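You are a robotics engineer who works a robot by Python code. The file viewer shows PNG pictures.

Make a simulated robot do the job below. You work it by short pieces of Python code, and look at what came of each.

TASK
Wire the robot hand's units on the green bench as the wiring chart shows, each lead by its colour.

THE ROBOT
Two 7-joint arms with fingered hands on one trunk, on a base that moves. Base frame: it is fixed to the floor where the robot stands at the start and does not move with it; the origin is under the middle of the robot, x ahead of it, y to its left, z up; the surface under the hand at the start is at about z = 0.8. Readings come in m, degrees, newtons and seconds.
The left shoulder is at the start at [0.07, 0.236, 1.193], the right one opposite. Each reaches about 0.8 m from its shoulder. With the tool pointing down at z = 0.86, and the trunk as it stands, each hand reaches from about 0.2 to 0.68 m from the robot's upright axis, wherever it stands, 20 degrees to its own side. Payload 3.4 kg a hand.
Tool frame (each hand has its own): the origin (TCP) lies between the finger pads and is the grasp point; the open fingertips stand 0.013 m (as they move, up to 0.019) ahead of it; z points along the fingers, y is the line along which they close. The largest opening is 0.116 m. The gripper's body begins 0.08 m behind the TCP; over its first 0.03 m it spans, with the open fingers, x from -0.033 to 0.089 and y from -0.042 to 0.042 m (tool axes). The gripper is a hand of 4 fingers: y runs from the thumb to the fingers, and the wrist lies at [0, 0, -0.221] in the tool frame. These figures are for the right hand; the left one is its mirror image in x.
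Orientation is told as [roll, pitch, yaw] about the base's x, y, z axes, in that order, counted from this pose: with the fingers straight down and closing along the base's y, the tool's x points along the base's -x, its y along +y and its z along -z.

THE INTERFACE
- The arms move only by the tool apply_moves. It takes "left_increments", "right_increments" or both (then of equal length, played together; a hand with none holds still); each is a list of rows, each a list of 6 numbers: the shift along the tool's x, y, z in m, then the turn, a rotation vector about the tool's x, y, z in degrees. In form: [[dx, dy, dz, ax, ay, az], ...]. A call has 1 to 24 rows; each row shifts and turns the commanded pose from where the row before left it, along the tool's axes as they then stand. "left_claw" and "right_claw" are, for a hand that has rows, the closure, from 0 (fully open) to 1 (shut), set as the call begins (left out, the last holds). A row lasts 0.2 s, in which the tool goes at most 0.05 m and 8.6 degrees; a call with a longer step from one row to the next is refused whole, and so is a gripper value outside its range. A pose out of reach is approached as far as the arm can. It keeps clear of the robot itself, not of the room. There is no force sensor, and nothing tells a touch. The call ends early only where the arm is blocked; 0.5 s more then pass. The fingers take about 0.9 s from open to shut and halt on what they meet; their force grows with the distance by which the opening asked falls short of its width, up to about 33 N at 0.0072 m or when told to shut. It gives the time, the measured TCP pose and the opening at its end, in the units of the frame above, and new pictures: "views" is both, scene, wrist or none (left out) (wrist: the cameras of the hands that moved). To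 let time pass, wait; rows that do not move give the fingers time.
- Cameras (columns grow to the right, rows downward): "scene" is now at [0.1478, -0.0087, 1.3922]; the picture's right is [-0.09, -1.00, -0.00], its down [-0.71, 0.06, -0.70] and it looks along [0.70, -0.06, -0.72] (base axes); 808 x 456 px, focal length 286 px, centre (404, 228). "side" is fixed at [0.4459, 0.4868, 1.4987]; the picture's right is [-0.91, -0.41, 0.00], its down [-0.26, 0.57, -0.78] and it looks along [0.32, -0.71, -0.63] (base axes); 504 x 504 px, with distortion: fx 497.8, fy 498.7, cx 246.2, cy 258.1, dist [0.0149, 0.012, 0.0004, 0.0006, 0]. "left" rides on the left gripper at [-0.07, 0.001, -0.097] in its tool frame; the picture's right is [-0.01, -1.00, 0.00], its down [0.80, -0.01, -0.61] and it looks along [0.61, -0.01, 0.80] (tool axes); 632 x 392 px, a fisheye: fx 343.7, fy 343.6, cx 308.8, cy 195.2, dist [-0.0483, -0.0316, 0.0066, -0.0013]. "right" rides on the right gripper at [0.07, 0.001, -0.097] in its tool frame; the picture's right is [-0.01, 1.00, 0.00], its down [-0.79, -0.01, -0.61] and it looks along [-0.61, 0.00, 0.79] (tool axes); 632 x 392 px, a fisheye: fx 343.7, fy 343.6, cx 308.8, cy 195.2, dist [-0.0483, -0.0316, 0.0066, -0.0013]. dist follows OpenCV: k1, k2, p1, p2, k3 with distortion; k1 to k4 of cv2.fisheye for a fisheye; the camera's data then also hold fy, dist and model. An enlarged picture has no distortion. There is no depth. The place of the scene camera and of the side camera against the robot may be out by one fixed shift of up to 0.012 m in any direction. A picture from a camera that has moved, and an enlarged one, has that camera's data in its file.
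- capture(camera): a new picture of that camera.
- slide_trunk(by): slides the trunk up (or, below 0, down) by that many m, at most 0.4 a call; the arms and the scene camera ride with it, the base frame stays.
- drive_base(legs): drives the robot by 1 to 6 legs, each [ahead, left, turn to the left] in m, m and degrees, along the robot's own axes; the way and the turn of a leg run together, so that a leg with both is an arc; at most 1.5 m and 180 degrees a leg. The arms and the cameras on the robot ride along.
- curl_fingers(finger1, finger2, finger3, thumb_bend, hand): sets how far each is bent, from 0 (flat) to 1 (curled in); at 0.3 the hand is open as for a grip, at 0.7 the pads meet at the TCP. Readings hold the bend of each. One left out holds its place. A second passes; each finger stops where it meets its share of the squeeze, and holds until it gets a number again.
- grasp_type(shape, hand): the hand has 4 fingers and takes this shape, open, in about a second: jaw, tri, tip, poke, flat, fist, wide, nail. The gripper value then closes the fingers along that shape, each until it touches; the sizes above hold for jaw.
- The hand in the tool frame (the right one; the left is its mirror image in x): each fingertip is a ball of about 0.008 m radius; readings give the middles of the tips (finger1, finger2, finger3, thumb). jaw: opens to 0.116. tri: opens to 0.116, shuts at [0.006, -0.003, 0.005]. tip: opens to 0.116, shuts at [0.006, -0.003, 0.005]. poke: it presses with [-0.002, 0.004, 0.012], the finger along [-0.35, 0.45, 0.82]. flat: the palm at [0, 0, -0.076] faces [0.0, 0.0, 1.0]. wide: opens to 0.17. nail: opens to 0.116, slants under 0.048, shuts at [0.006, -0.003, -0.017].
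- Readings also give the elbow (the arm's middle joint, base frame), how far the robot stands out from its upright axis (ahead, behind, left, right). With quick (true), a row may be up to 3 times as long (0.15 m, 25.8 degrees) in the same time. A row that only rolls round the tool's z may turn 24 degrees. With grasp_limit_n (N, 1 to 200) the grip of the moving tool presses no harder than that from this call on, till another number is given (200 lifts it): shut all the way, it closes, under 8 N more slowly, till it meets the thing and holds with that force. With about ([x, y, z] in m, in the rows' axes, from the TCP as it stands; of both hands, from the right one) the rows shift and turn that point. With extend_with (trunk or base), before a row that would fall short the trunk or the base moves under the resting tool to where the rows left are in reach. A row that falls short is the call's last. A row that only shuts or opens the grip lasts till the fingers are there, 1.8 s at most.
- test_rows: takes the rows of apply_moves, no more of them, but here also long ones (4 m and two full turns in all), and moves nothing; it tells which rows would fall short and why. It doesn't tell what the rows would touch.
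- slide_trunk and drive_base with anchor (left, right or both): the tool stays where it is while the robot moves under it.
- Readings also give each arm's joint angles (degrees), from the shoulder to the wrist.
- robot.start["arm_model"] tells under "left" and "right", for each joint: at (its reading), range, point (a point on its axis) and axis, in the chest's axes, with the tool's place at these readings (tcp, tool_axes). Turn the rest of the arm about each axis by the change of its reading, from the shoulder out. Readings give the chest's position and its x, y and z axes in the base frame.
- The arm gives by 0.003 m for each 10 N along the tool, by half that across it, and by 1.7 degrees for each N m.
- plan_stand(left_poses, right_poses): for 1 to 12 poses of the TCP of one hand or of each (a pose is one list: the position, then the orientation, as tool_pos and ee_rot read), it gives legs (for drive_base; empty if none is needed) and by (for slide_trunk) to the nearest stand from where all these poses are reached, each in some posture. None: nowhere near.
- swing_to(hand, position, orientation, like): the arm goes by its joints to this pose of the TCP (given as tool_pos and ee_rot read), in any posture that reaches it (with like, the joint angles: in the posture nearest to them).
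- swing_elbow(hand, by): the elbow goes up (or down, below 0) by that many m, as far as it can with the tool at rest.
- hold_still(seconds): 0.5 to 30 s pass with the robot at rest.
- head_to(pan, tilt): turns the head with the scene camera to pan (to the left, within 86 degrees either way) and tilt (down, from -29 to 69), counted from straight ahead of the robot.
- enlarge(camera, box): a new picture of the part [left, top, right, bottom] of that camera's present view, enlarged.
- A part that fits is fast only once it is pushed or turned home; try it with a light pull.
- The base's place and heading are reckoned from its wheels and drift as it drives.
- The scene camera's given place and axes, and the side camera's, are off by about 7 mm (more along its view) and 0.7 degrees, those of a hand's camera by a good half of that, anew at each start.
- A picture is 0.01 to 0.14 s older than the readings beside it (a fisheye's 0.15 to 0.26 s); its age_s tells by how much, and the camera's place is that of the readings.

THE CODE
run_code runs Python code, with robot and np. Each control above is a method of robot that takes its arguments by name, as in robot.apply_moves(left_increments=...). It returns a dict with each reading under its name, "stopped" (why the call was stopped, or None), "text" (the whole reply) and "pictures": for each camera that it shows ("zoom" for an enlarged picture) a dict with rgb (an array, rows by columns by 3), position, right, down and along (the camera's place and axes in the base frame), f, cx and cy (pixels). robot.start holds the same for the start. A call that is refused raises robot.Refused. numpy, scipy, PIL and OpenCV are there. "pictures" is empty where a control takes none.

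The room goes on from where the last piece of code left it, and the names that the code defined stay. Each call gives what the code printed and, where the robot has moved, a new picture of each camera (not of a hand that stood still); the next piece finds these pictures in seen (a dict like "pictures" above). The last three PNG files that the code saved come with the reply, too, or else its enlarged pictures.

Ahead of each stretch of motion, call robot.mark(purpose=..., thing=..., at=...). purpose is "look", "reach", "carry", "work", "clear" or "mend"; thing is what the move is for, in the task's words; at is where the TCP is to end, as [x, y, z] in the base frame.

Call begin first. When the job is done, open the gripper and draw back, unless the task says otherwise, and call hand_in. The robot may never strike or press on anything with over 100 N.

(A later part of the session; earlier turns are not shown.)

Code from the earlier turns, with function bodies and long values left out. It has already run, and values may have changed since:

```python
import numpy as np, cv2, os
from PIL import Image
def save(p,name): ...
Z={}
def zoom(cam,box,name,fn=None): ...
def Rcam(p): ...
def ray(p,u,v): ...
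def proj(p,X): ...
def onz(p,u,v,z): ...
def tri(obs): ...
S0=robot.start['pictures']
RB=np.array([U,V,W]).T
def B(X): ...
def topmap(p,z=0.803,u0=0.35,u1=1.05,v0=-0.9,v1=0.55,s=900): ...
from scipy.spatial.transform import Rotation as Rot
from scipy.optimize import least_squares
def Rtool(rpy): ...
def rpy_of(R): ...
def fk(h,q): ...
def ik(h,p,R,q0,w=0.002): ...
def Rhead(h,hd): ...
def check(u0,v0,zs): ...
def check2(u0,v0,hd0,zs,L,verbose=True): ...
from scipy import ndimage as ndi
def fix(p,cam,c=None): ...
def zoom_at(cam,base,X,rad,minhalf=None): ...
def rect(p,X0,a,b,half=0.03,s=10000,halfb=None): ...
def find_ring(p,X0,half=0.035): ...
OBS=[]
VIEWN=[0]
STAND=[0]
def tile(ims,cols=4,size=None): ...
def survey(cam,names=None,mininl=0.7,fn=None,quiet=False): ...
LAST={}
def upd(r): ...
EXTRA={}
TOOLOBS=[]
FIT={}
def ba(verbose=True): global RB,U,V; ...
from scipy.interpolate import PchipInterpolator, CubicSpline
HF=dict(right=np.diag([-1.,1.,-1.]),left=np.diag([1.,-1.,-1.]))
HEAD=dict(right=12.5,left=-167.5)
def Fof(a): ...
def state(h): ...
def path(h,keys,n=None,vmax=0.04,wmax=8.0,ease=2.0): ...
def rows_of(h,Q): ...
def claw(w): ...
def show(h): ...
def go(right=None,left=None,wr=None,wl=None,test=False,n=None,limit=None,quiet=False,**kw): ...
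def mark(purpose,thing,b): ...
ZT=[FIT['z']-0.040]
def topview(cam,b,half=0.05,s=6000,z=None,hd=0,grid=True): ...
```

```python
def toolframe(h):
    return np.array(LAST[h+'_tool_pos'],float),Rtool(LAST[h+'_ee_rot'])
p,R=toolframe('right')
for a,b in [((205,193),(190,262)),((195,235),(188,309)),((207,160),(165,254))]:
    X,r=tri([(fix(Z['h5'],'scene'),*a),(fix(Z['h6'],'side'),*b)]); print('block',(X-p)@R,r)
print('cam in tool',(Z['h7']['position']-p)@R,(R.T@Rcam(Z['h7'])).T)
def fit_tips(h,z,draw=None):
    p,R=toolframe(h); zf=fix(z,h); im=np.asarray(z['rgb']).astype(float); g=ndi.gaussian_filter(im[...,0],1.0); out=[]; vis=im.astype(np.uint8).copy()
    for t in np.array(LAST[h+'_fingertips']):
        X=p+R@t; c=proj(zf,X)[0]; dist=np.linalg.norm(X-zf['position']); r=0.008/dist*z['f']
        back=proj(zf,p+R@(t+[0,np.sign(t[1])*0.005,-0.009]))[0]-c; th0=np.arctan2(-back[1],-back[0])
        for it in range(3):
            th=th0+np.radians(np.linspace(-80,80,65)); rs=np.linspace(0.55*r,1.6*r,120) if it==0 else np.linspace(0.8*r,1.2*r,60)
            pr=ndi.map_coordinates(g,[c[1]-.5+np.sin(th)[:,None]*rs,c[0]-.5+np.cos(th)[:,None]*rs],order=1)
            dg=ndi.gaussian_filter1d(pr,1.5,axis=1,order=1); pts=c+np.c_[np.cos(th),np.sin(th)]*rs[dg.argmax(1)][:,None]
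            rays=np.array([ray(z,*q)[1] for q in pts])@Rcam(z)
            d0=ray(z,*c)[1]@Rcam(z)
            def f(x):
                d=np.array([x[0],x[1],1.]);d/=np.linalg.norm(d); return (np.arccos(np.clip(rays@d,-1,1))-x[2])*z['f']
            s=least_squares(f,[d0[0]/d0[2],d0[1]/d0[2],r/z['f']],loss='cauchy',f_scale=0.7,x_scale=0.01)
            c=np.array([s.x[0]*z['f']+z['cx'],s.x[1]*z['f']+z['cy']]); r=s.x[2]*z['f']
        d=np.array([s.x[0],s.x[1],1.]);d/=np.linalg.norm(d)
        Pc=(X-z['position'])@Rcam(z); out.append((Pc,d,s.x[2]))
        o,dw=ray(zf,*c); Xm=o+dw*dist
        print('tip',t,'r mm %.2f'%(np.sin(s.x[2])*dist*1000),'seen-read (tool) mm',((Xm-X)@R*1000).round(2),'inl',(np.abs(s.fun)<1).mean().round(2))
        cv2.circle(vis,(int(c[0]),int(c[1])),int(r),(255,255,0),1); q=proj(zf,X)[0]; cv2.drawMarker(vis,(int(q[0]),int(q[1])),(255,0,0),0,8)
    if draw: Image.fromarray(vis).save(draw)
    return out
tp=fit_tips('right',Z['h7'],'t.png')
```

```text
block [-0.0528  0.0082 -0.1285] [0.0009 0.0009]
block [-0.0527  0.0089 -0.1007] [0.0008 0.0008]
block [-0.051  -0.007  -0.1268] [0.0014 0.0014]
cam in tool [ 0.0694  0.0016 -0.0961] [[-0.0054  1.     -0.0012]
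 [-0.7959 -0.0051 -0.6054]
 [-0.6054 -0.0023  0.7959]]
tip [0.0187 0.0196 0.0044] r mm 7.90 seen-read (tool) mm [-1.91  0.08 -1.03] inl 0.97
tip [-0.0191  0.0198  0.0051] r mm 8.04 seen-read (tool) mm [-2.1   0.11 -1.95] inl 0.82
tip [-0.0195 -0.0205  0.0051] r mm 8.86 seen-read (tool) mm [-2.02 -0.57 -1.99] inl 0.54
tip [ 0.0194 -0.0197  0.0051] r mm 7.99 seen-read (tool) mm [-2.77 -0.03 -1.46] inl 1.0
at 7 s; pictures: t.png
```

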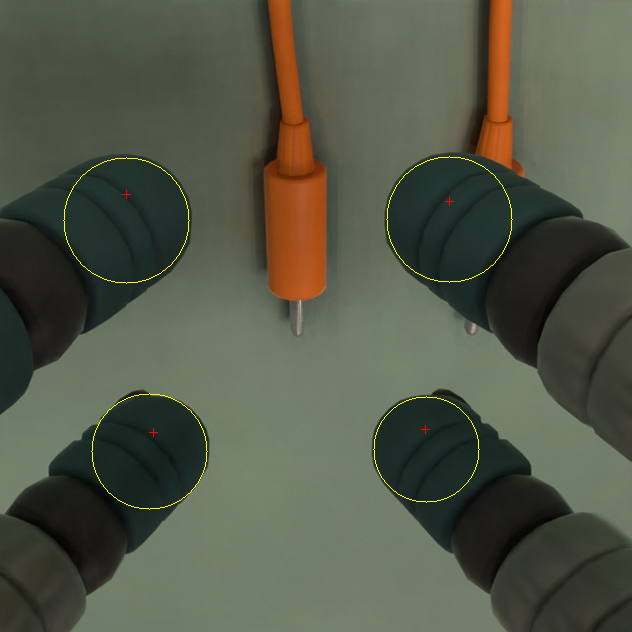

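```python
for i,(Pc,d,_) in enumerate(tp): TOOLOBS.append(('right',Pc,d,0.0006 if i!=2 else 0.001))
ba()
from scipy.spatial import ConvexHull
def plugness(rgb,col):
    f=ndi.gaussian_filter(np.asarray(rgb).astype(float),(0.7,0.7,0)); R_,G_,B_=f[...,0],f[...,1],f[...,2]; s=f.sum(2)+25
    return {'orange':(R_-G_)/s/0.30,'red':(R_-G_)/s/0.45,'yellow':(R_+G_-2*B_)/s/0.7-np.clip((G_-R_)/s*4,0,1),'blue':(B_-G_)/s/0.25,'green':(2*G_-R_-B_)/s/0.6}[col],f
DIM=dict(orange=dict(L=0.0275,r=0.0063,Lp=0.014,rp=0.00175))
def body_pts(D):
    if 'w' in D:
        b=D.get('b',0.001); P_=[]
        for sx in (0,1):
            for sy in(-1,1):
                for sz in (-1,1):
                    c=np.array([-b if sx==0 else -D['L']+b,sy*(D['w']-b),sz*(D['h']-b)])
                    for d in [(1,0,0),(0,1,0),(0,0,1),(.707,.707,0),(.707,0,.707),(0,.707,.707),(.577,.577,.577)]: P_.append(c+b*np.array(d)*[1 if sx==0 else -1,sy,sz])
        return np.array(P_)
    th=np.linspace(0,2*np.pi,72,endpoint=False); b=0.0005
    return np.vstack([np.c_[np.full(72,x),r*np.cos(th),r*np.sin(th)] for x,r in((0,D['r']-b),(-b,D['r']),(-D['L']+b,D['r']),(-D['L'],D['r']-b))])
def pin_pts(D):
    if 'w' in D: return np.array([[x,sy*w,sz*h] for x,w,h in((0,D['wp'],D['hp']),(D['Lp']-0.002,D['wp'],D['hp']),(D['Lp'],D['wp']-0.001,D['hp']-0.001)) for sy in(-1,1) for sz in(-1,1)])
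    th=np.linspace(0,2*np.pi,24,endpoint=False)
    return np.vstack([np.c_[np.full(24,x),r*np.cos(th),r*np.sin(th)] for x,r in((0,D['rp']),(D['Lp']-D.get('tap',0.002),D['rp']),(D['Lp'],D['rp']*0.4))])
def place(pts,x): return (RB@x[:3])+pts@Fof(x[3:6]).T
def hull_samples(px,step=3.0):
    v=ConvexHull(px).vertices; a=px[v]; b=np.roll(a,-1,0); Ls=np.linalg.norm(b-a,axis=1); cs=np.r_[0,np.cumsum(Ls)]
    s=np.arange(0,cs[-1],max(step,cs[-1]/200)); i=np.searchsorted(cs,s,'right')-1; t=(s-cs[i])/Ls[i]; e=(b-a)[i]/Ls[i,None]
    return v[i],np.roll(v,-1)[i],t,np.c_[e[:,1],-e[:,0]]
def finger_mask(z,hands):
    m=np.zeros(z['rgb'].shape[:2],np.uint8)
    for h in hands:
        p,R=toolframe(h)
        for t in np.array(LAST[h+'_fingertips']):
            for s in np.linspace(0,0.03,10):
                X=p+R@(t+s*np.array([0,np.sign(t[1])*0.55,-0.83])); d=(X-z['position'])@z['along']
                if d>0.02: c=proj(z,X)[0]; cv2.circle(m,(int(c[0]),int(c[1])),int((0.0088+s*0.1)/d*z['f']*np.sqrt(np.linalg.norm(X-z['position'])/d)),1,-1)
    return m
def fit_plug(col,views,x0,free=(0,1,3),dims=(),prior=None,hands=(),draw=None,search=(0.005,0.002,0.001,0.0006),wts=None,quiet=False,half=0.035):
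    D=dict(DIM[col]); x=np.r_[x0,np.zeros(6-len(x0))].astype(float); free=list(free); PL=[plugness(z['rgb'],col) for z in views]; MK=[finger_mask(z,hands) for z in views]; xs=x.copy()
    for sr in search:
        data=[]; Xw=place(body_pts(D),x)
        for iz,(z,(pl,f),mk) in enumerate(zip(views,PL,MK)):
            px=proj(z,Xw); i,j,t,nr=hull_samples(px); q=px[i]*(1-t[:,None])+px[j]*t[:,None]; sc_=z['f']/((Xw.mean(0)-z['position'])@z['along'])
            m=max(sr*sc_,4); rs=np.arange(-m-4,m+4.01,0.25); cc=[q[:,1,None]-.5+nr[:,1,None]*rs,q[:,0,None]-.5+nr[:,0,None]*rs]
            pr=ndi.map_coordinates(pl,cc,order=1,mode='nearest'); dg=-ndi.gaussian_filter1d(pr,4,axis=1,order=1); dg[:,:16]=-9;dg[:,-16:]=-9; k=dg.argmax(1); ar=np.arange(len(k))
            ins=pr[ar,k-14];out=pr[ar,k+14]; ok=(ins>0.45)&(out<0.42)&(ins-out>0.3)
            C=np.stack([ndi.map_coordinates(f[...,c],cc,order=1,mode='nearest') for c in range(3)],-1); G=np.linalg.norm(ndi.gaussian_filter1d(C,2,axis=1,order=1),axis=2)
            G[np.abs(np.arange(len(rs))[None]-k[:,None])>7]=0; k=G.argmax(1); e=q+nr*rs[k][:,None]
            H,Wd=mk.shape; ok&=(e[:,0]>2)&(e[:,0]<Wd-2)&(e[:,1]>2)&(e[:,1]<H-2); ok&=mk[np.clip(e[:,1].astype(int),0,H-1),np.clip(e[:,0].astype(int),0,Wd-1)]==0
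            data.append((z,i[ok],j[ok],t[ok],nr[ok],e[ok],wts[iz] if wts else 1.0))
        def res(y):
            xx=x.copy(); xx[free]=y[:len(free)]; DD=dict(D); DD.update(zip(dims,y[len(free):])); Xw=place(body_pts(DD),xx); r=[]
            for z,i,j,t,nr,e,w in data:
                px=proj(z,Xw); r.append(w*(((px[i]*(1-t[:,None])+px[j]*t[:,None])-e)*nr).sum(1))
            if prior: r.append(np.array([(xx[k]-xs[k])/s for k,s in prior.items()]))
            return np.concatenate(r)
        s=least_squares(res,np.r_[x[free],[D[k] for k in dims]],loss='cauchy',f_scale=max(0.7,sr*600),x_scale=[0.001 if k<3 else 1 for k in free]+[0.001]*len(dims))
        x[free]=s.x[:len(free)]; D.update(zip(dims,s.x[len(free):]))
    if not quiet: print(col,'front',x[:3].round(4),'ang',x[3:].round(1),{k:round(D[k]*1000,2) for k in dims},'n',[len(d[1]) for d in data],'med res px %.2f'%np.median(np.abs(s.fun)))
    ims=[]
    for z,i,j,t,nr,e,w in data:
        c=proj(z,place(np.array([[-0.008,0,0]]),x))[0]; sc_=z['f']/((RB@x[:3]-z['position'])@z['along']); k=250/(half*sc_)
        M=np.array([[k,0,250-k*(c[0]-.5)],[0,k,250-k*(c[1]-.5)]]); im=cv2.warpAffine(np.asarray(z['rgb']).astype(np.uint8),M,(500,500),flags=cv2.INTER_CUBIC)
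        for pts,cl in((body_pts(D),(255,255,255)),(pin_pts(D),(0,255,255))):
            px=proj(z,place(pts,x)); hv=(px[ConvexHull(px).vertices]-c)*k+250; cv2.polylines(im,[(hv*16).astype(np.int32)],True,cl,1,cv2.LINE_AA,4)
        for q in (e-c)*k+250: cv2.circle(im,(int(q[0]),int(q[1])),1,(255,0,255),-1)
        ims.append(im)
    if draw: Image.fromarray(tile(ims,3)).save(draw)
    return x,D,ims
def shot(cam,b,rad=0.035):
    base=robot.capture(camera=cam)['pictures'][cam]; z=zoom_at(cam,base,RB@np.array(b[:3]),rad); return None if z is None else fix(z,cam)
ZT[0]=FIT['z']-0.04
x0=[0.6965,-0.058,ZT[0]+0.0063,93.3]
zr=shot('right',[0.697,-0.066,x0[2]]); zs=shot('side',[0.697,-0.066,x0[2]])
x,D,_=fit_plug('orange',[zr,zs],x0,free=(0,1,2,3,4),dims=('L','r'),hands=['right'],draw='t.png')
print('table',ZT)
```

```text
line u 0.8364 ang -12.56 z 0.8426 sd [0.0011 0.0034 0.0015] rms mm 0.05 n 46
scene [-0.2  3.   4.2] [-0.06 -0.3  -0.3 ] sd [1.8 2.3 1.4] [0.17 0.18 0.15]
side [ 0.7 -1.1 -3.7] [ 0.19  0.11 -0.05] sd [4.9 5.  3.6] [0.26 0.26 0.29]
left [-1.1  0.9  0.1] [-0.02 -0.12  0.12] sd [2.3 2.5 2.3] [0.19 0.21 0.23]
right [ 0.6 -4.4  3.7] [-0.44 -0.5  -0.11] sd [0.5 0.4 1.1] [0.12 0.15 0.16]
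stand 0 [ 0.0087 -0.0029 -0.     -0.0001  0.      0.0016]
{'bat': 0.291, 'touch': 0.1611, 'ctouch': 0.0312, 'cpow': -0.0288, 'cbus': -0.0888, 'midout': -0.2187, 'midin': -0.2785, 'idxout': -0.3784, 'idxin': -0.4382, 'thout': -0.5381, 'thin': -0.5979}
view dev [0.0001 0.0001 0.0001 0.0006 0.0007 0.0004]
orange front [ 0.6967 -0.0572  0.8072] ang [93.4 -0.7  0. ] {'L': np.float64(28.47), 'r': np.float64(6.48)} n [176, 65] med res px 0.21
table [np.float64(0.8026418483161443)]
at 7 s; pictures: t.png
```

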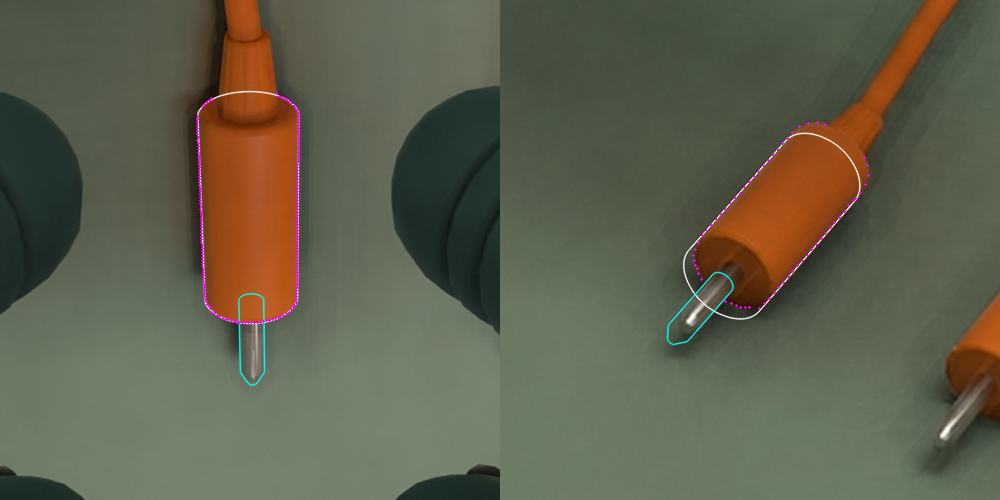

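```python
DIM['orange']=dict(L=0.028,r=0.0064,Lp=0.014,rp=0.00175); DIM['green']=dict(DIM['orange']); DIM['yellow']=dict(DIM['orange'])
DIM['red']=dict(L=0.030,r=0.007,Lp=0.011,rp=0.00275)
zt=ZT[0]-0.001
PLUG=dict(o1=['orange',[0.6967,-0.0572,zt+.0064,93.4]],o2=['orange',[0.657,-0.060,zt+.0064,93.4]],g1=['green',[0.787,-0.130,zt+.0064,8]],g2=['green',[0.795,-0.169,zt+.0064,5]],
 y1=['yellow',[0.754,0.148,zt+.0064,-60]],y2=['yellow',[0.718,0.130,zt+.0064,-62]],r1=['red',[0.575,0.125,zt+.007,-135]],r2=['red',[0.546,0.152,zt+.007,-137]])
def obs_plugs(cam,names,fn=None,minn=25,newview=True,add=True):
    base=robot.capture(camera=cam)['pictures'][cam]; ims=[]
    if newview: VIEWN[0]+=1
    view=VIEWN[0] if newview else max(o['view'] for o in OBS if o['cam']==cam)
    for k in names:
        col,x0=PLUG[k]; c=place(np.array([[-DIM[col]['L']/2,0,0]]),np.r_[x0,0,0][:6])[0]
        z=zoom_at(cam,base,c,0.035)
        if z is None: continue
        zf=fix(z,cam)
        try: x,D,im=fit_plug(col,[zf],x0,hands=['right','left'],search=(0.007,0.004,0.002,0.001,0.0006))
        except Exception as e: print(k,'failed',e); continue
        cv2.putText(im[0],cam+' '+k,(5,30),0,1,(255,255,255),2); ims+=im
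        c=place(np.array([[-D['L']/2,0,0]]),x)[0]; d=Rcam(zf).T@(c-zf['position'])
        CAND[(cam,k)]=(dict(cam=cam,view=view,stand=STAND[0],name='p_'+k,pos=np.array(z['position']),R=Rcam(z),d=d/np.linalg.norm(d),sg=1.5),c,x)
    if fn: Image.fromarray(tile(ims,4,(330,330))).save(fn)
    return ims
CAND={}
a=obs_plugs('side',list(PLUG),'v1.png'); a=obs_plugs('scene',['o2','y1','y2','r1','r2'],newview=False); 
a+=obs_plugs('right',['o1','g1','y1','y2'],newview=False); a+=obs_plugs('left',['r1','r2'],newview=False)
Image.fromarray(tile(a,4,(330,330))).save('v2.png')
```

```text
orange front [ 0.6962 -0.059   0.808 ] ang [93.4  0.   0. ] {} n [66] med res px 0.02
orange front [ 0.6562 -0.0612  0.808 ] ang [93.3  0.   0. ] {} n [66] med res px 0.23
green front [ 0.784  -0.1327  0.808 ] ang [11.3  0.   0. ] {} n [52] med res px 0.25
green front [ 0.7831 -0.1681  0.808 ] ang [38.2  0.   0. ] {} n [18] med res px 1.06
yellow front [0.7495 0.1478 0.808 ] ang [-62.8   0.    0. ] {} n [80] med res px 0.25
yellow front [0.7139 0.1294 0.808 ] ang [-63.   0.   0.] {} n [81] med res px 0.23
red front [0.5682 0.1217 0.8086] ang [-133.7    0.     0. ] {} n [87] med res px 0.28
red front [0.5395 0.1495 0.8086] ang [-130.6    0.     0. ] {} n [88] med res px 1.42
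orange front [ 0.6574 -0.0612  0.808 ] ang [93.2  0.   0. ] {} n [79] med res px 0.26
yellow front [0.7505 0.1489 0.808 ] ang [-62.7   0.    0. ] {} n [66] med res px 0.24
yellow front [0.7149 0.1305 0.808 ] ang [-62.9   0.    0. ] {} n [71] med res px 0.23
red front [0.5685 0.123  0.8086] ang [-137.2    0.     0. ] {} n [81] med res px 2.49
red front [0.5423 0.1517 0.8086] ang [-134.    0.    0.] {} n [75] med res px 1.79
orange front [ 0.6967 -0.0578  0.808 ] ang [93.4  0.   0. ] {} n [180] med res px 0.32
green front [ 0.7846 -0.1314  0.808 ] ang [12.5  0.   0. ] {} n [157] med res px 0.22
yellow front [0.7497 0.1508 0.808 ] ang [-62.6   0.    0. ] {} n [101] med res px 0.26
yellow front [0.714  0.1321 0.808 ] ang [-62.8   0.    0. ] {} n [102] med res px 0.51
red front [0.5702 0.1226 0.8086] ang [-129.    0.    0.] {} n [90] med res px 2.26
red front [0.5406 0.1523 0.8086] ang [-133.7    0.     0. ] {} n [93] med res px 0.84
at 7 s; pictures: v1.png, v2.png
```

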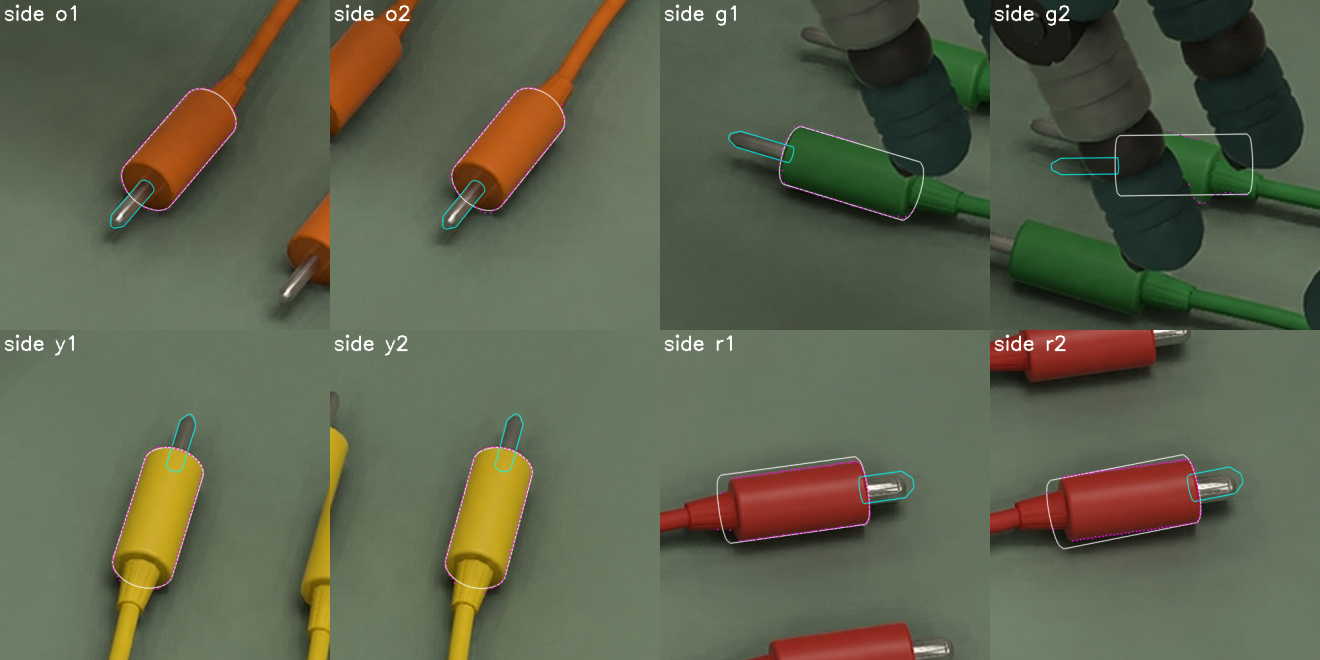

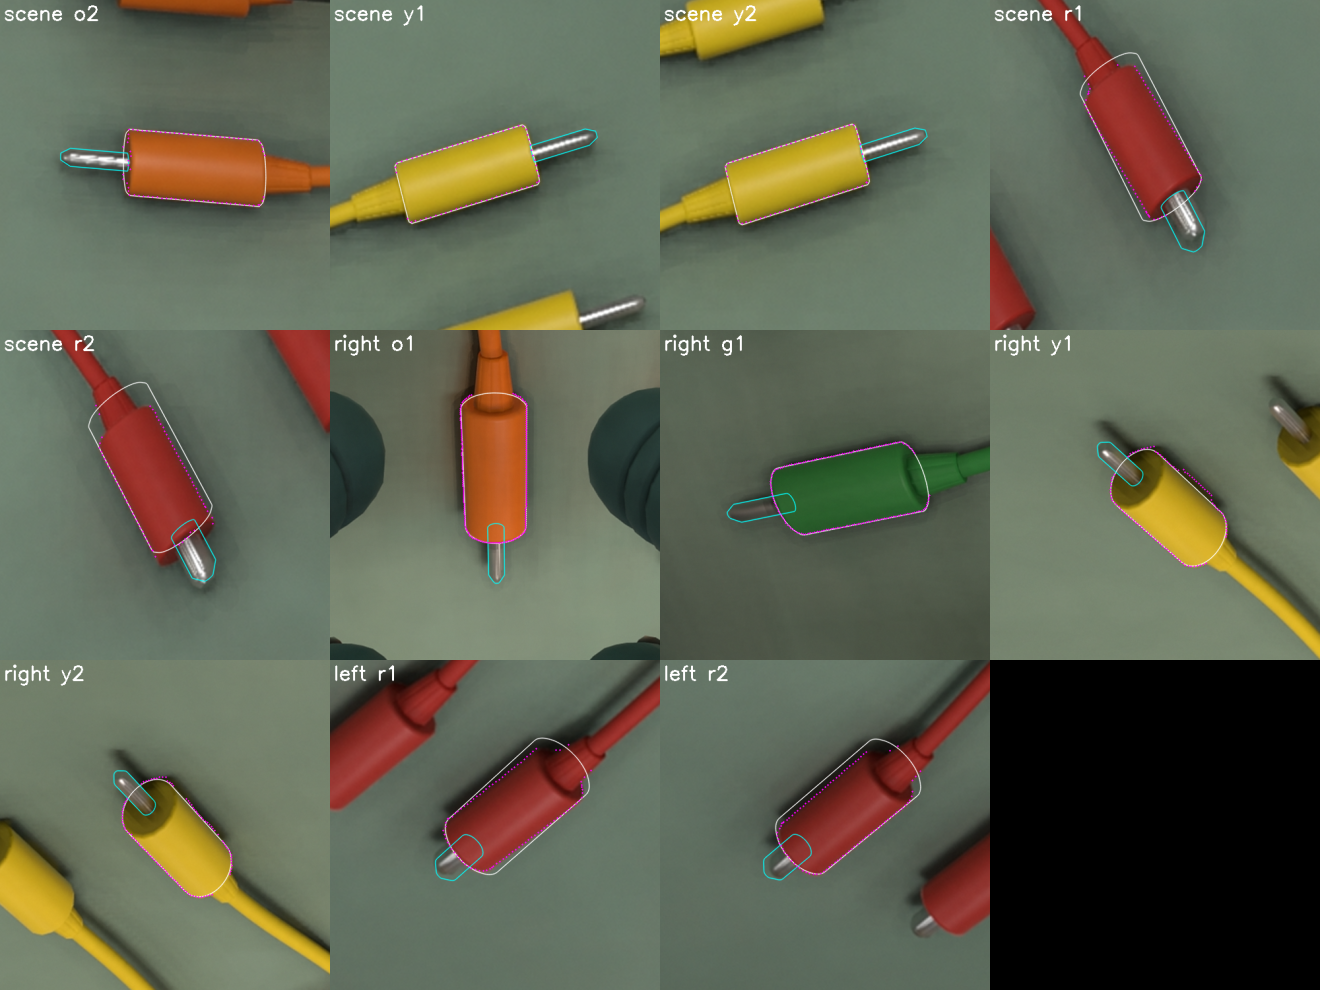

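```python
DIM['red']=dict(L=0.028,r=0.0064,Lp=0.0095,rp=0.00275,tap=0.0025)
PLUG['r1'][1]=[0.569,0.1225,zt+.0064,-133.7];PLUG['r2'][1]=[0.540,0.150,zt+.0064,-133.7]
a=obs_plugs('side',['r1','r2'],newview=False)+obs_plugs('scene',['r1','r2'],newview=False)+obs_plugs('left',['r1','r2'],newview=False)
Image.fromarray(tile(a,3,(330,330))).save('v2.png')
for (cam,k),(o,c,x) in CAND.items():
    if (cam,k) in [('side','g2')]: continue
    if cam=='scene': o['view']=900
    OBS.append(o); EXTRA.setdefault('p_'+k,c)
import inspect
_ls=least_squares
ba()
```

```text
red front [0.5679 0.1218 0.808 ] ang [-133.8    0.     0. ] {} n [90] med res px 0.24
red front [0.5389 0.1495 0.808 ] ang [-133.9    0.     0. ] {} n [93] med res px 0.24
red front [0.569  0.1223 0.808 ] ang [-133.8    0.     0. ] {} n [80] med res px 0.23
red front [0.54   0.1502 0.808 ] ang [-133.9    0.     0. ] {} n [83] med res px 0.22
red front [0.5693 0.1221 0.808 ] ang [-134.    0.    0.] {} n [90] med res px 0.25
red front [0.5406 0.1503 0.808 ] ang [-134.1    0.     0. ] {} n [98] med res px 0.27
line u 0.8371 ang -12.64 z 0.8422 sd [0.0008 0.0031 0.0013] rms mm 0.06 n 64
scene [-1.9  3.2  4.8] [-0.04 -0.15 -0.25] sd [1.2 2.2 1.3] [0.17 0.15 0.14]
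side [-3.   0.5 -2. ] [0.27 0.28 0.  ] sd [3.3 3.1 2.9] [0.18 0.18 0.2 ]
left [-2.1  1.8 -1. ] [ 0.12 -0.09  0.03] sd [2. 2. 2.] [0.16 0.19 0.19]
right [ 0.9 -4.4  3.6] [-0.45 -0.61 -0.05] sd [0.4 0.4 1. ] [0.1  0.14 0.15]
stand 0 [ 0.0083 -0.004  -0.     -0.0001  0.      0.0022]
{'bat': 0.2922, 'touch': 0.1623, 'ctouch': 0.0324, 'cpow': -0.0276, 'cbus': -0.0876, 'midout': -0.2177, 'midin': -0.2776, 'idxout': -0.3778, 'idxin': -0.4377, 'thout': -0.5379, 'thin': -0.5979}
p_o1 [ 0.6976 -0.0709  0.8084] [0.0005 0.0008 0.0013]
p_o2 [ 0.658  -0.0737  0.8077] [0.0006 0.001  0.0016]
p_g1 [ 0.7707 -0.1335  0.8084] [0.0006 0.0006 0.0015]
p_y1 [0.7432 0.1623 0.8091] [0.001  0.0012 0.0013]
p_y2 [0.7078 0.144  0.809 ] [0.0009 0.0012 0.0013]
p_r1 [0.5785 0.1338 0.8083] [0.0009 0.0012 0.0014]
p_r2 [0.5497 0.1615 0.8082] [0.001  0.0013 0.0015]
view dev [0.0001 0.0001 0.0001 0.0006 0.0006 0.0004]
at 7 s; pictures: v2.png
```

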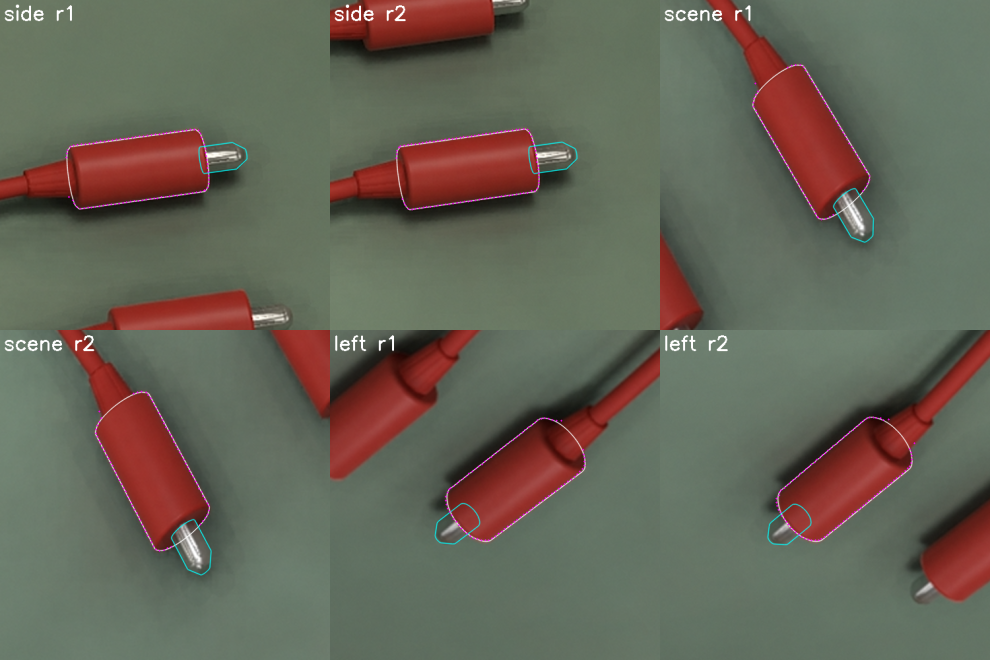

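```python
def first(cam,st): return [o for o in OBS if o['cam']==cam and o['stand']==st][0]
for st in (0,1):
    a,b=first('scene',st),first('right',st); print((b['pos']-a['pos'])@a['R'],Rot.from_matrix(a['R'].T@b['R']).as_rotvec(degrees=True))
MOUNT=dict(left=[],right=[])
def log_mount(h):
    z=robot.capture(camera=h)['pictures'][h]; p,R=toolframe(h); MOUNT[h].append((( z['position']-p)@R,R.T@Rcam(z))); return z
for h in MOUNT:
    z=S0[h];p=np.array(robot.start[h+'_tool_pos']);R=Rtool(robot.start[h+'_ee_rot']);MOUNT[h].append(((z['position']-p)@R,R.T@Rcam(z))); log_mount(h)
ZT[0]=0.802
mark('reach','orange lead',[0.6989,-0.0934,0.8155])
go(right=[[0.6989,-0.0934,0.829,93.4]],vmax=0.03)
log_mount('right')
for m in MOUNT['right']: print(m[0],Rot.from_matrix(m[1]).as_rotvec(degrees=True))
zr=shot('right',[0.697,-0.068,0.808]); zs=shot('side',[0.697,-0.068,0.808])
x,D,_=fit_plug('orange',[zr],[0.6968,-0.057,0.8084,93.4],free=(0,1,2,3),hands=['right'],draw='t.png')
p,a,F=state('right'); print('plug front in hand frame',(RB@x[:3]-p)@F)
print(survey('right',quiet=True))
zoom('right',[205,70,425,290],'h7'); tp=fit_tips('right',Z['h7'],'t2.png')
```

```text
[ 0.209  -0.0512  0.2175] [ -4.3943  10.5666 176.3423]
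[ 0.2083 -0.0502  0.2164] [ -4.5549  10.614  176.4456]
right B [ 0.6986 -0.0947  0.8319] ang [93.14 -0.1  -0.1 ] w 0.0221 q [-65.4, 147.5, 34.7, 119.4, -90.3, 44.4, 86.1] elbow [ 0.67 -0.31  1.27] chest z 1.1918
   tips [[18.7, 19.6, 4.4], [-19.1, 19.8, 5.1], [-19.5, -20.5, 5.1], [19.4, -19.7, 5.1]]
[ 0.0708 -0.0002 -0.0957] [-29.185  -29.4844  87.0967]
[ 0.0694  0.0016 -0.0961] [-29.1652 -29.2165  86.8462]
[ 0.0692  0.0012 -0.0966] [-29.1322 -29.3984  86.908 ]
orange front [ 0.6979 -0.0568  0.8074] ang [93.2  0.   0. ] {} n [172] med res px 0.18
plug front in hand frame [ 0.0379 -0.0014 -0.0245]
['cpow', 'cbus']
tip [0.0187 0.0196 0.0044] r mm 7.86 seen-read (tool) mm [-0.48 -0.61 -0.15] inl 0.95
tip [-0.0191  0.0198  0.0051] r mm 8.75 seen-read (tool) mm [-0.7   0.1  -0.68] inl 0.66
tip [-0.0195 -0.0205  0.0051] r mm 7.94 seen-read (tool) mm [-0.31 -0.18 -0.33] inl 0.82
tip [ 0.0194 -0.0197  0.0051] r mm 7.77 seen-read (tool) mm [-1.17 -0.15 -0.67] inl 0.95
at 8 s; pictures: scene, right, side, t.png, h7.png, t2.png
```

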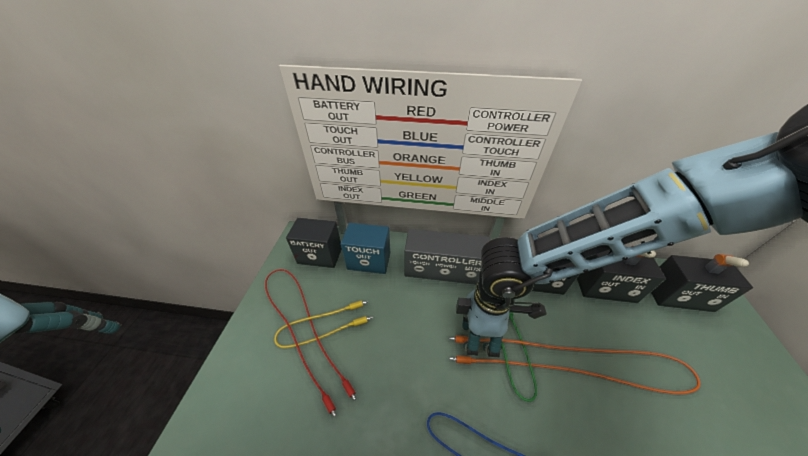

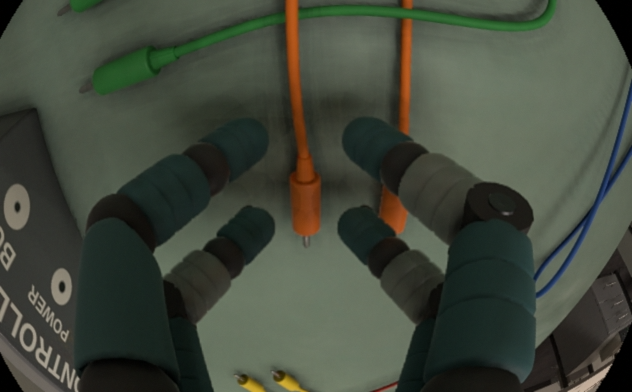

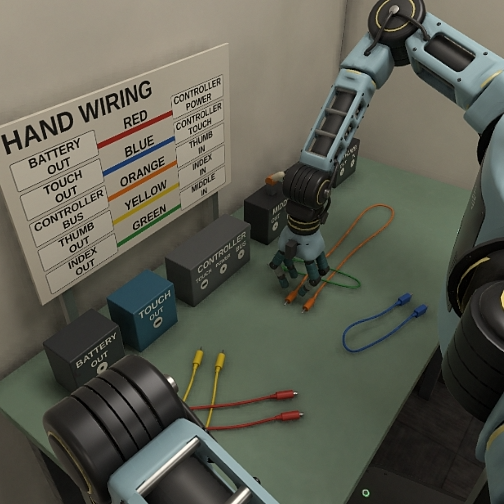

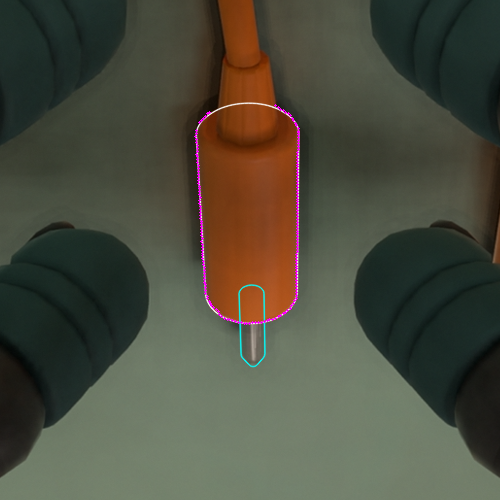

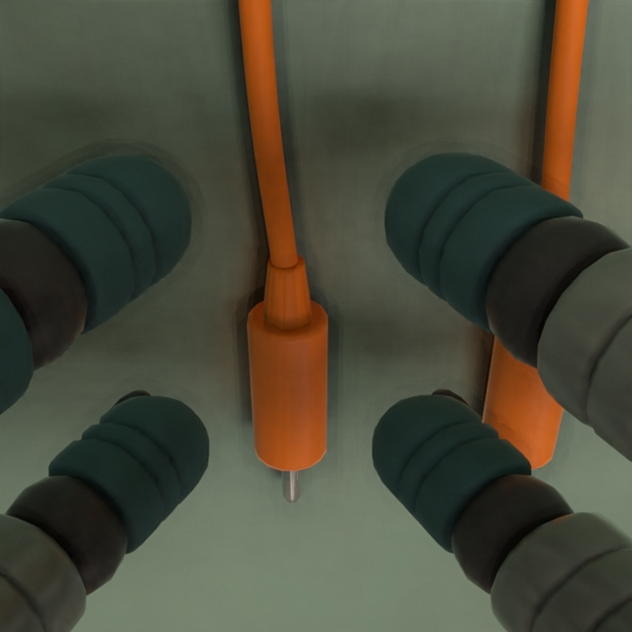

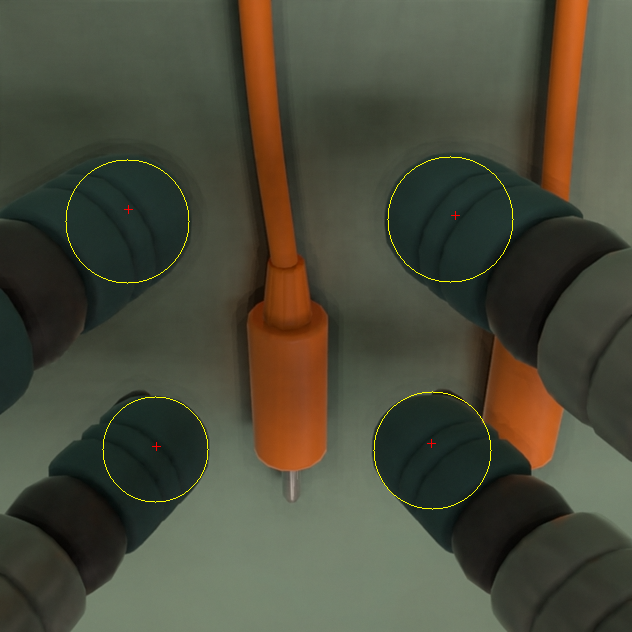

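```python
go(right=[[0.6989,-0.0934,0.8145,93.4]],vmax=0.008,test=True)
go(right=[[0.6989,-0.0934,0.90,93.4],[0.66,-0.2,1.0,70],[0.68,-0.5,0.97,15],[0.76,-0.598,0.85,0]],test=True)
```

```text
5 rows: right hand would fall short: row 2, 3, 5 (row 2: joint 1, 2 at its end (1 is at the shoulder); short by 0.004 m and 0.0 degrees; another posture of the arm reaches the last pose; with extend_with the robot looks for a place from which the rows are in reach)
right fingertips at the last pose, as now bent (base frame): [[0.639, -0.26, 0.809], [0.645, -0.222, 0.809], [0.684, -0.228, 0.809], [0.677, -0.266, 0.809]]
20 rows: every row is in reach
right fingertips at the last pose, as now bent (base frame): [[0.6, -0.727, 0.844], [0.637, -0.735, 0.844], [0.628, -0.774, 0.844], [0.591, -0.765, 0.843]]
at 8 s; pictures: scene, side
```

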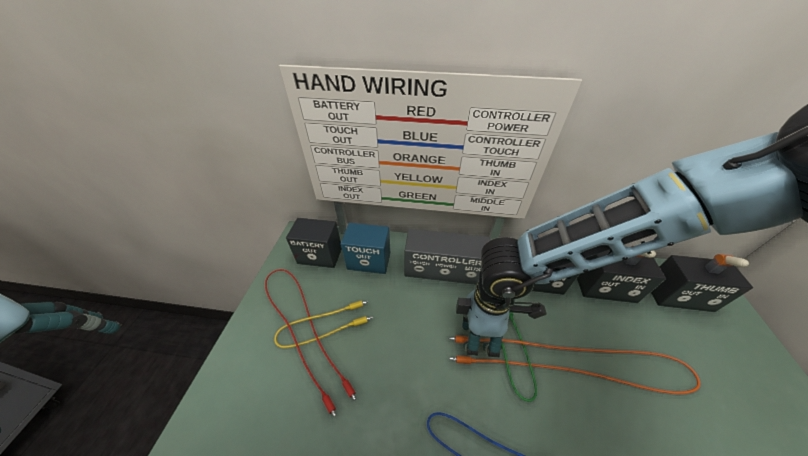

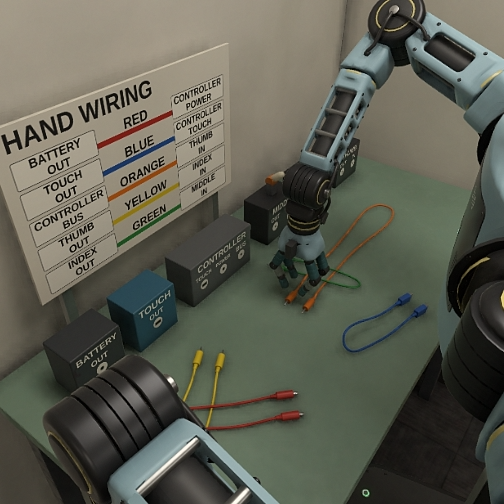

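```python
r=upd(robot.slide_trunk(by=-0.07,anchor='right')); show('right'); show('left')
log_mount('right')
zr=shot('right',[0.697,-0.068,0.808])
x,D,_=fit_plug('orange',[zr],[0.6968,-0.057,0.8084,93.4],free=(0,1,2,3),hands=['right'],draw='t.png')
p,a,F=state('right'); print('plug front in hand frame',(RB@x[:3]-p)@F)
print(survey('right',quiet=True))
for m in MOUNT['right']: print(m[0],Rot.from_matrix(m[1]).as_rotvec(degrees=True))
```

```text
right B [ 0.6988 -0.0949  0.8327] ang [93.14 -0.2  -0.2 ] w 0.0221 q [-55.4, 141.3, 39.0, 124.8, -81.3, 53.2, 80.5] elbow [ 0.64 -0.34  1.23] chest z 1.121
   tips [[18.7, 19.6, 4.4], [-19.1, 19.8, 5.1], [-19.5, -20.5, 5.1], [19.4, -19.7, 5.1]]
left B [0.4989 0.4797 0.929 ] ang [-103.16    0.      0.  ] w 0.1157 q [92.6, 108.6, -86.2, 127.0, -86.9, 95.4, -7.1] elbow [0.19 0.48 1.12] chest z 1.121
   tips [[-19.0, 65.7, 5.1], [19.1, 66.1, 5.1], [18.8, -66.5, 5.3], [-19.4, -66.5, 5.3]]
orange front [ 0.6971 -0.0564  0.8101] ang [93.2  0.   0. ] {} n [174] med res px 0.25
plug front in hand frame [ 0.0384 -0.0003 -0.0227]
['cpow', 'cbus']
[ 0.0708 -0.0002 -0.0957] [-29.185  -29.4844  87.0967]
[ 0.0694  0.0016 -0.0961] [-29.1652 -29.2165  86.8462]
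[ 0.0692  0.0012 -0.0966] [-29.1322 -29.3984  86.908 ]
[ 0.0684  0.0016 -0.0971] [-29.126  -29.3836  86.9219]
at 10 s; pictures: scene, left, side, t.png
```

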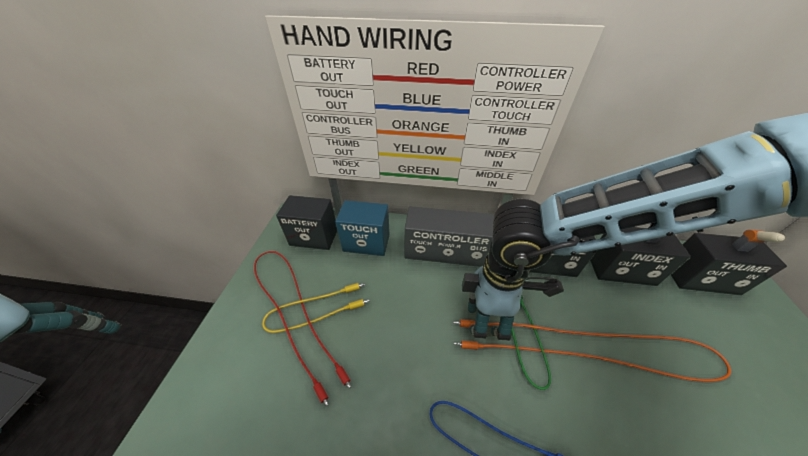

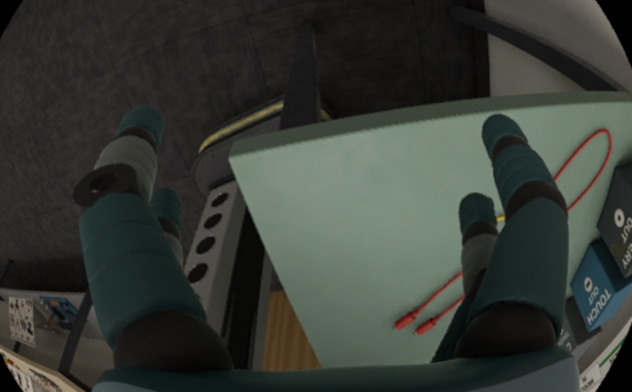

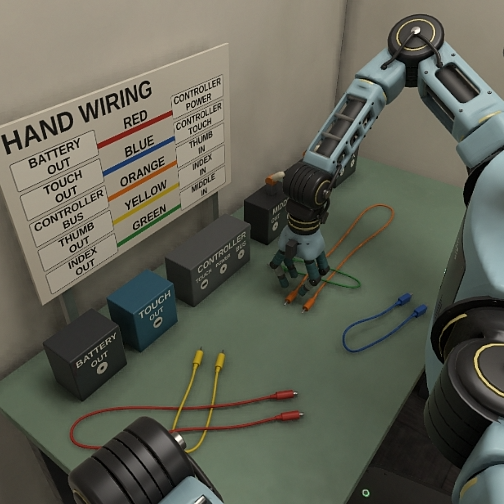

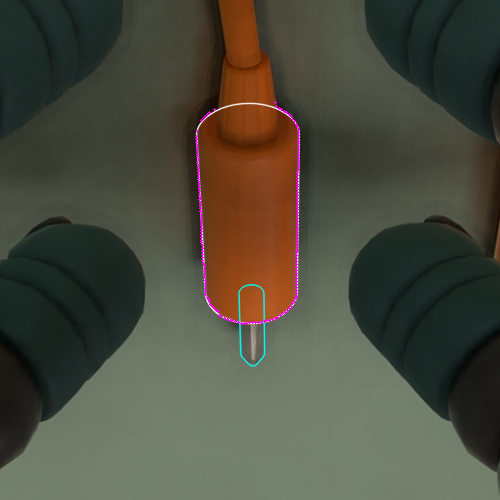

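```python
NOM={'right':(np.array([0.070,0.001,-0.0968]),Rot.from_matrix([m[1] for m in MOUNT['right']]).mean().as_matrix())}
Mx=np.diag([-1.,1,1]); Rn=NOM['right'][1]
log_mount('left')
NOM['left']=(np.array([-0.070,0.001,-0.0968]),Rot.from_matrix([m[1] for m in MOUNT['left']]).mean().as_matrix())
print(NOM)
POSE={}; BASE={}
def refresh(h):
    z=robot.capture(camera=h)['pictures'][h]; BASE[h]=z
    p=np.array(LAST[h+'_tool_pos'],float); R=Rtool(LAST[h+'_ee_rot']); MOUNT[h].append(((z['position']-p)@R,R.T@Rcam(z)))
    R2=Rcam(z)@NOM[h][1].T; Rm=Rot.from_matrix([R,R2]).mean().as_matrix(); p2=z['position']-Rm@NOM[h][0]
    POSE[h]=((p+p2)/2,Rm)
def toolframe(h): return POSE[h]
def state(h):
    p,R=POSE[h]; F=R@HF[h]
    a=Rot.from_matrix(RB.T@F).as_euler('ZYX',degrees=True); a[0]+=360*np.round((HEAD[h]-a[0])/360); HEAD[h]=a[0]
    return p.copy(),a,F
def rebase(z,h):
    p,R=POSE[h]; q=dict(z); q['position']=p+R@NOM[h][0]; q['right'],q['down'],q['along']=(R@NOM[h][1]).T; return q
def upd(r,hands=('right','left')):
    LAST.update({k:v for k,v in r.items() if k!='pictures'})
    if r.get('stopped'): print('STOPPED',r['stopped'])
    DIRTY.update(hands); return r
DIRTY=set(['left','right'])
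_state=state;_tf=toolframe
def sync(h):
    if h in DIRTY: refresh(h); DIRTY.discard(h)
def state(h): sync(h); return _state(h)
def toolframe(h): sync(h); return POSE[h]
def shot(cam,b,rad=0.035):
    if cam in NOM: sync(cam); base=rebase(BASE[cam],cam)
    else: base=robot.capture(camera=cam)['pictures'][cam]
    z=zoom_at(cam,base,RB@np.array(b[:3]),rad)
    if z is None: return None
    return fix(rebase(z,cam) if cam in NOM else z,cam)
def inhand(h,x):
    p,a,F=state(h); return (RB@x[:3]-p)@F, Rot.from_matrix(F.T@Fof(x[3:6])).as_euler('ZYX',degrees=True)
# fingertip sightings against the constant mount
TOOLOBS.clear()
for i,(Pc,d,_) in enumerate(tp):
    t=np.array([[.019,.0198,.005],[-.019,.0198,.005],[-.019,-.0201,.005],[.019,-.0201,.005]][i])
    TOOLOBS.append(('right',(t-NOM['right'][0])@NOM['right'][1],d,0.0003 if i in(0,3) else 0.0005))
import types
src_sig=None
```

```text
{'right': (array([ 0.07  ,  0.001 , -0.0968]), array([[-0.0078, -0.795 , -0.6065],
       [ 1.    , -0.0063, -0.0047],
       [-0.0001, -0.6065,  0.7951]])), 'left': (array([-0.07  ,  0.001 , -0.0968]), array([[-0.0085,  0.7949,  0.6067],
       [-1.    , -0.0067, -0.0053],
       [-0.0002, -0.6067,  0.7949]]))}
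at 10 s; pictures: none, as the robot has not moved
```

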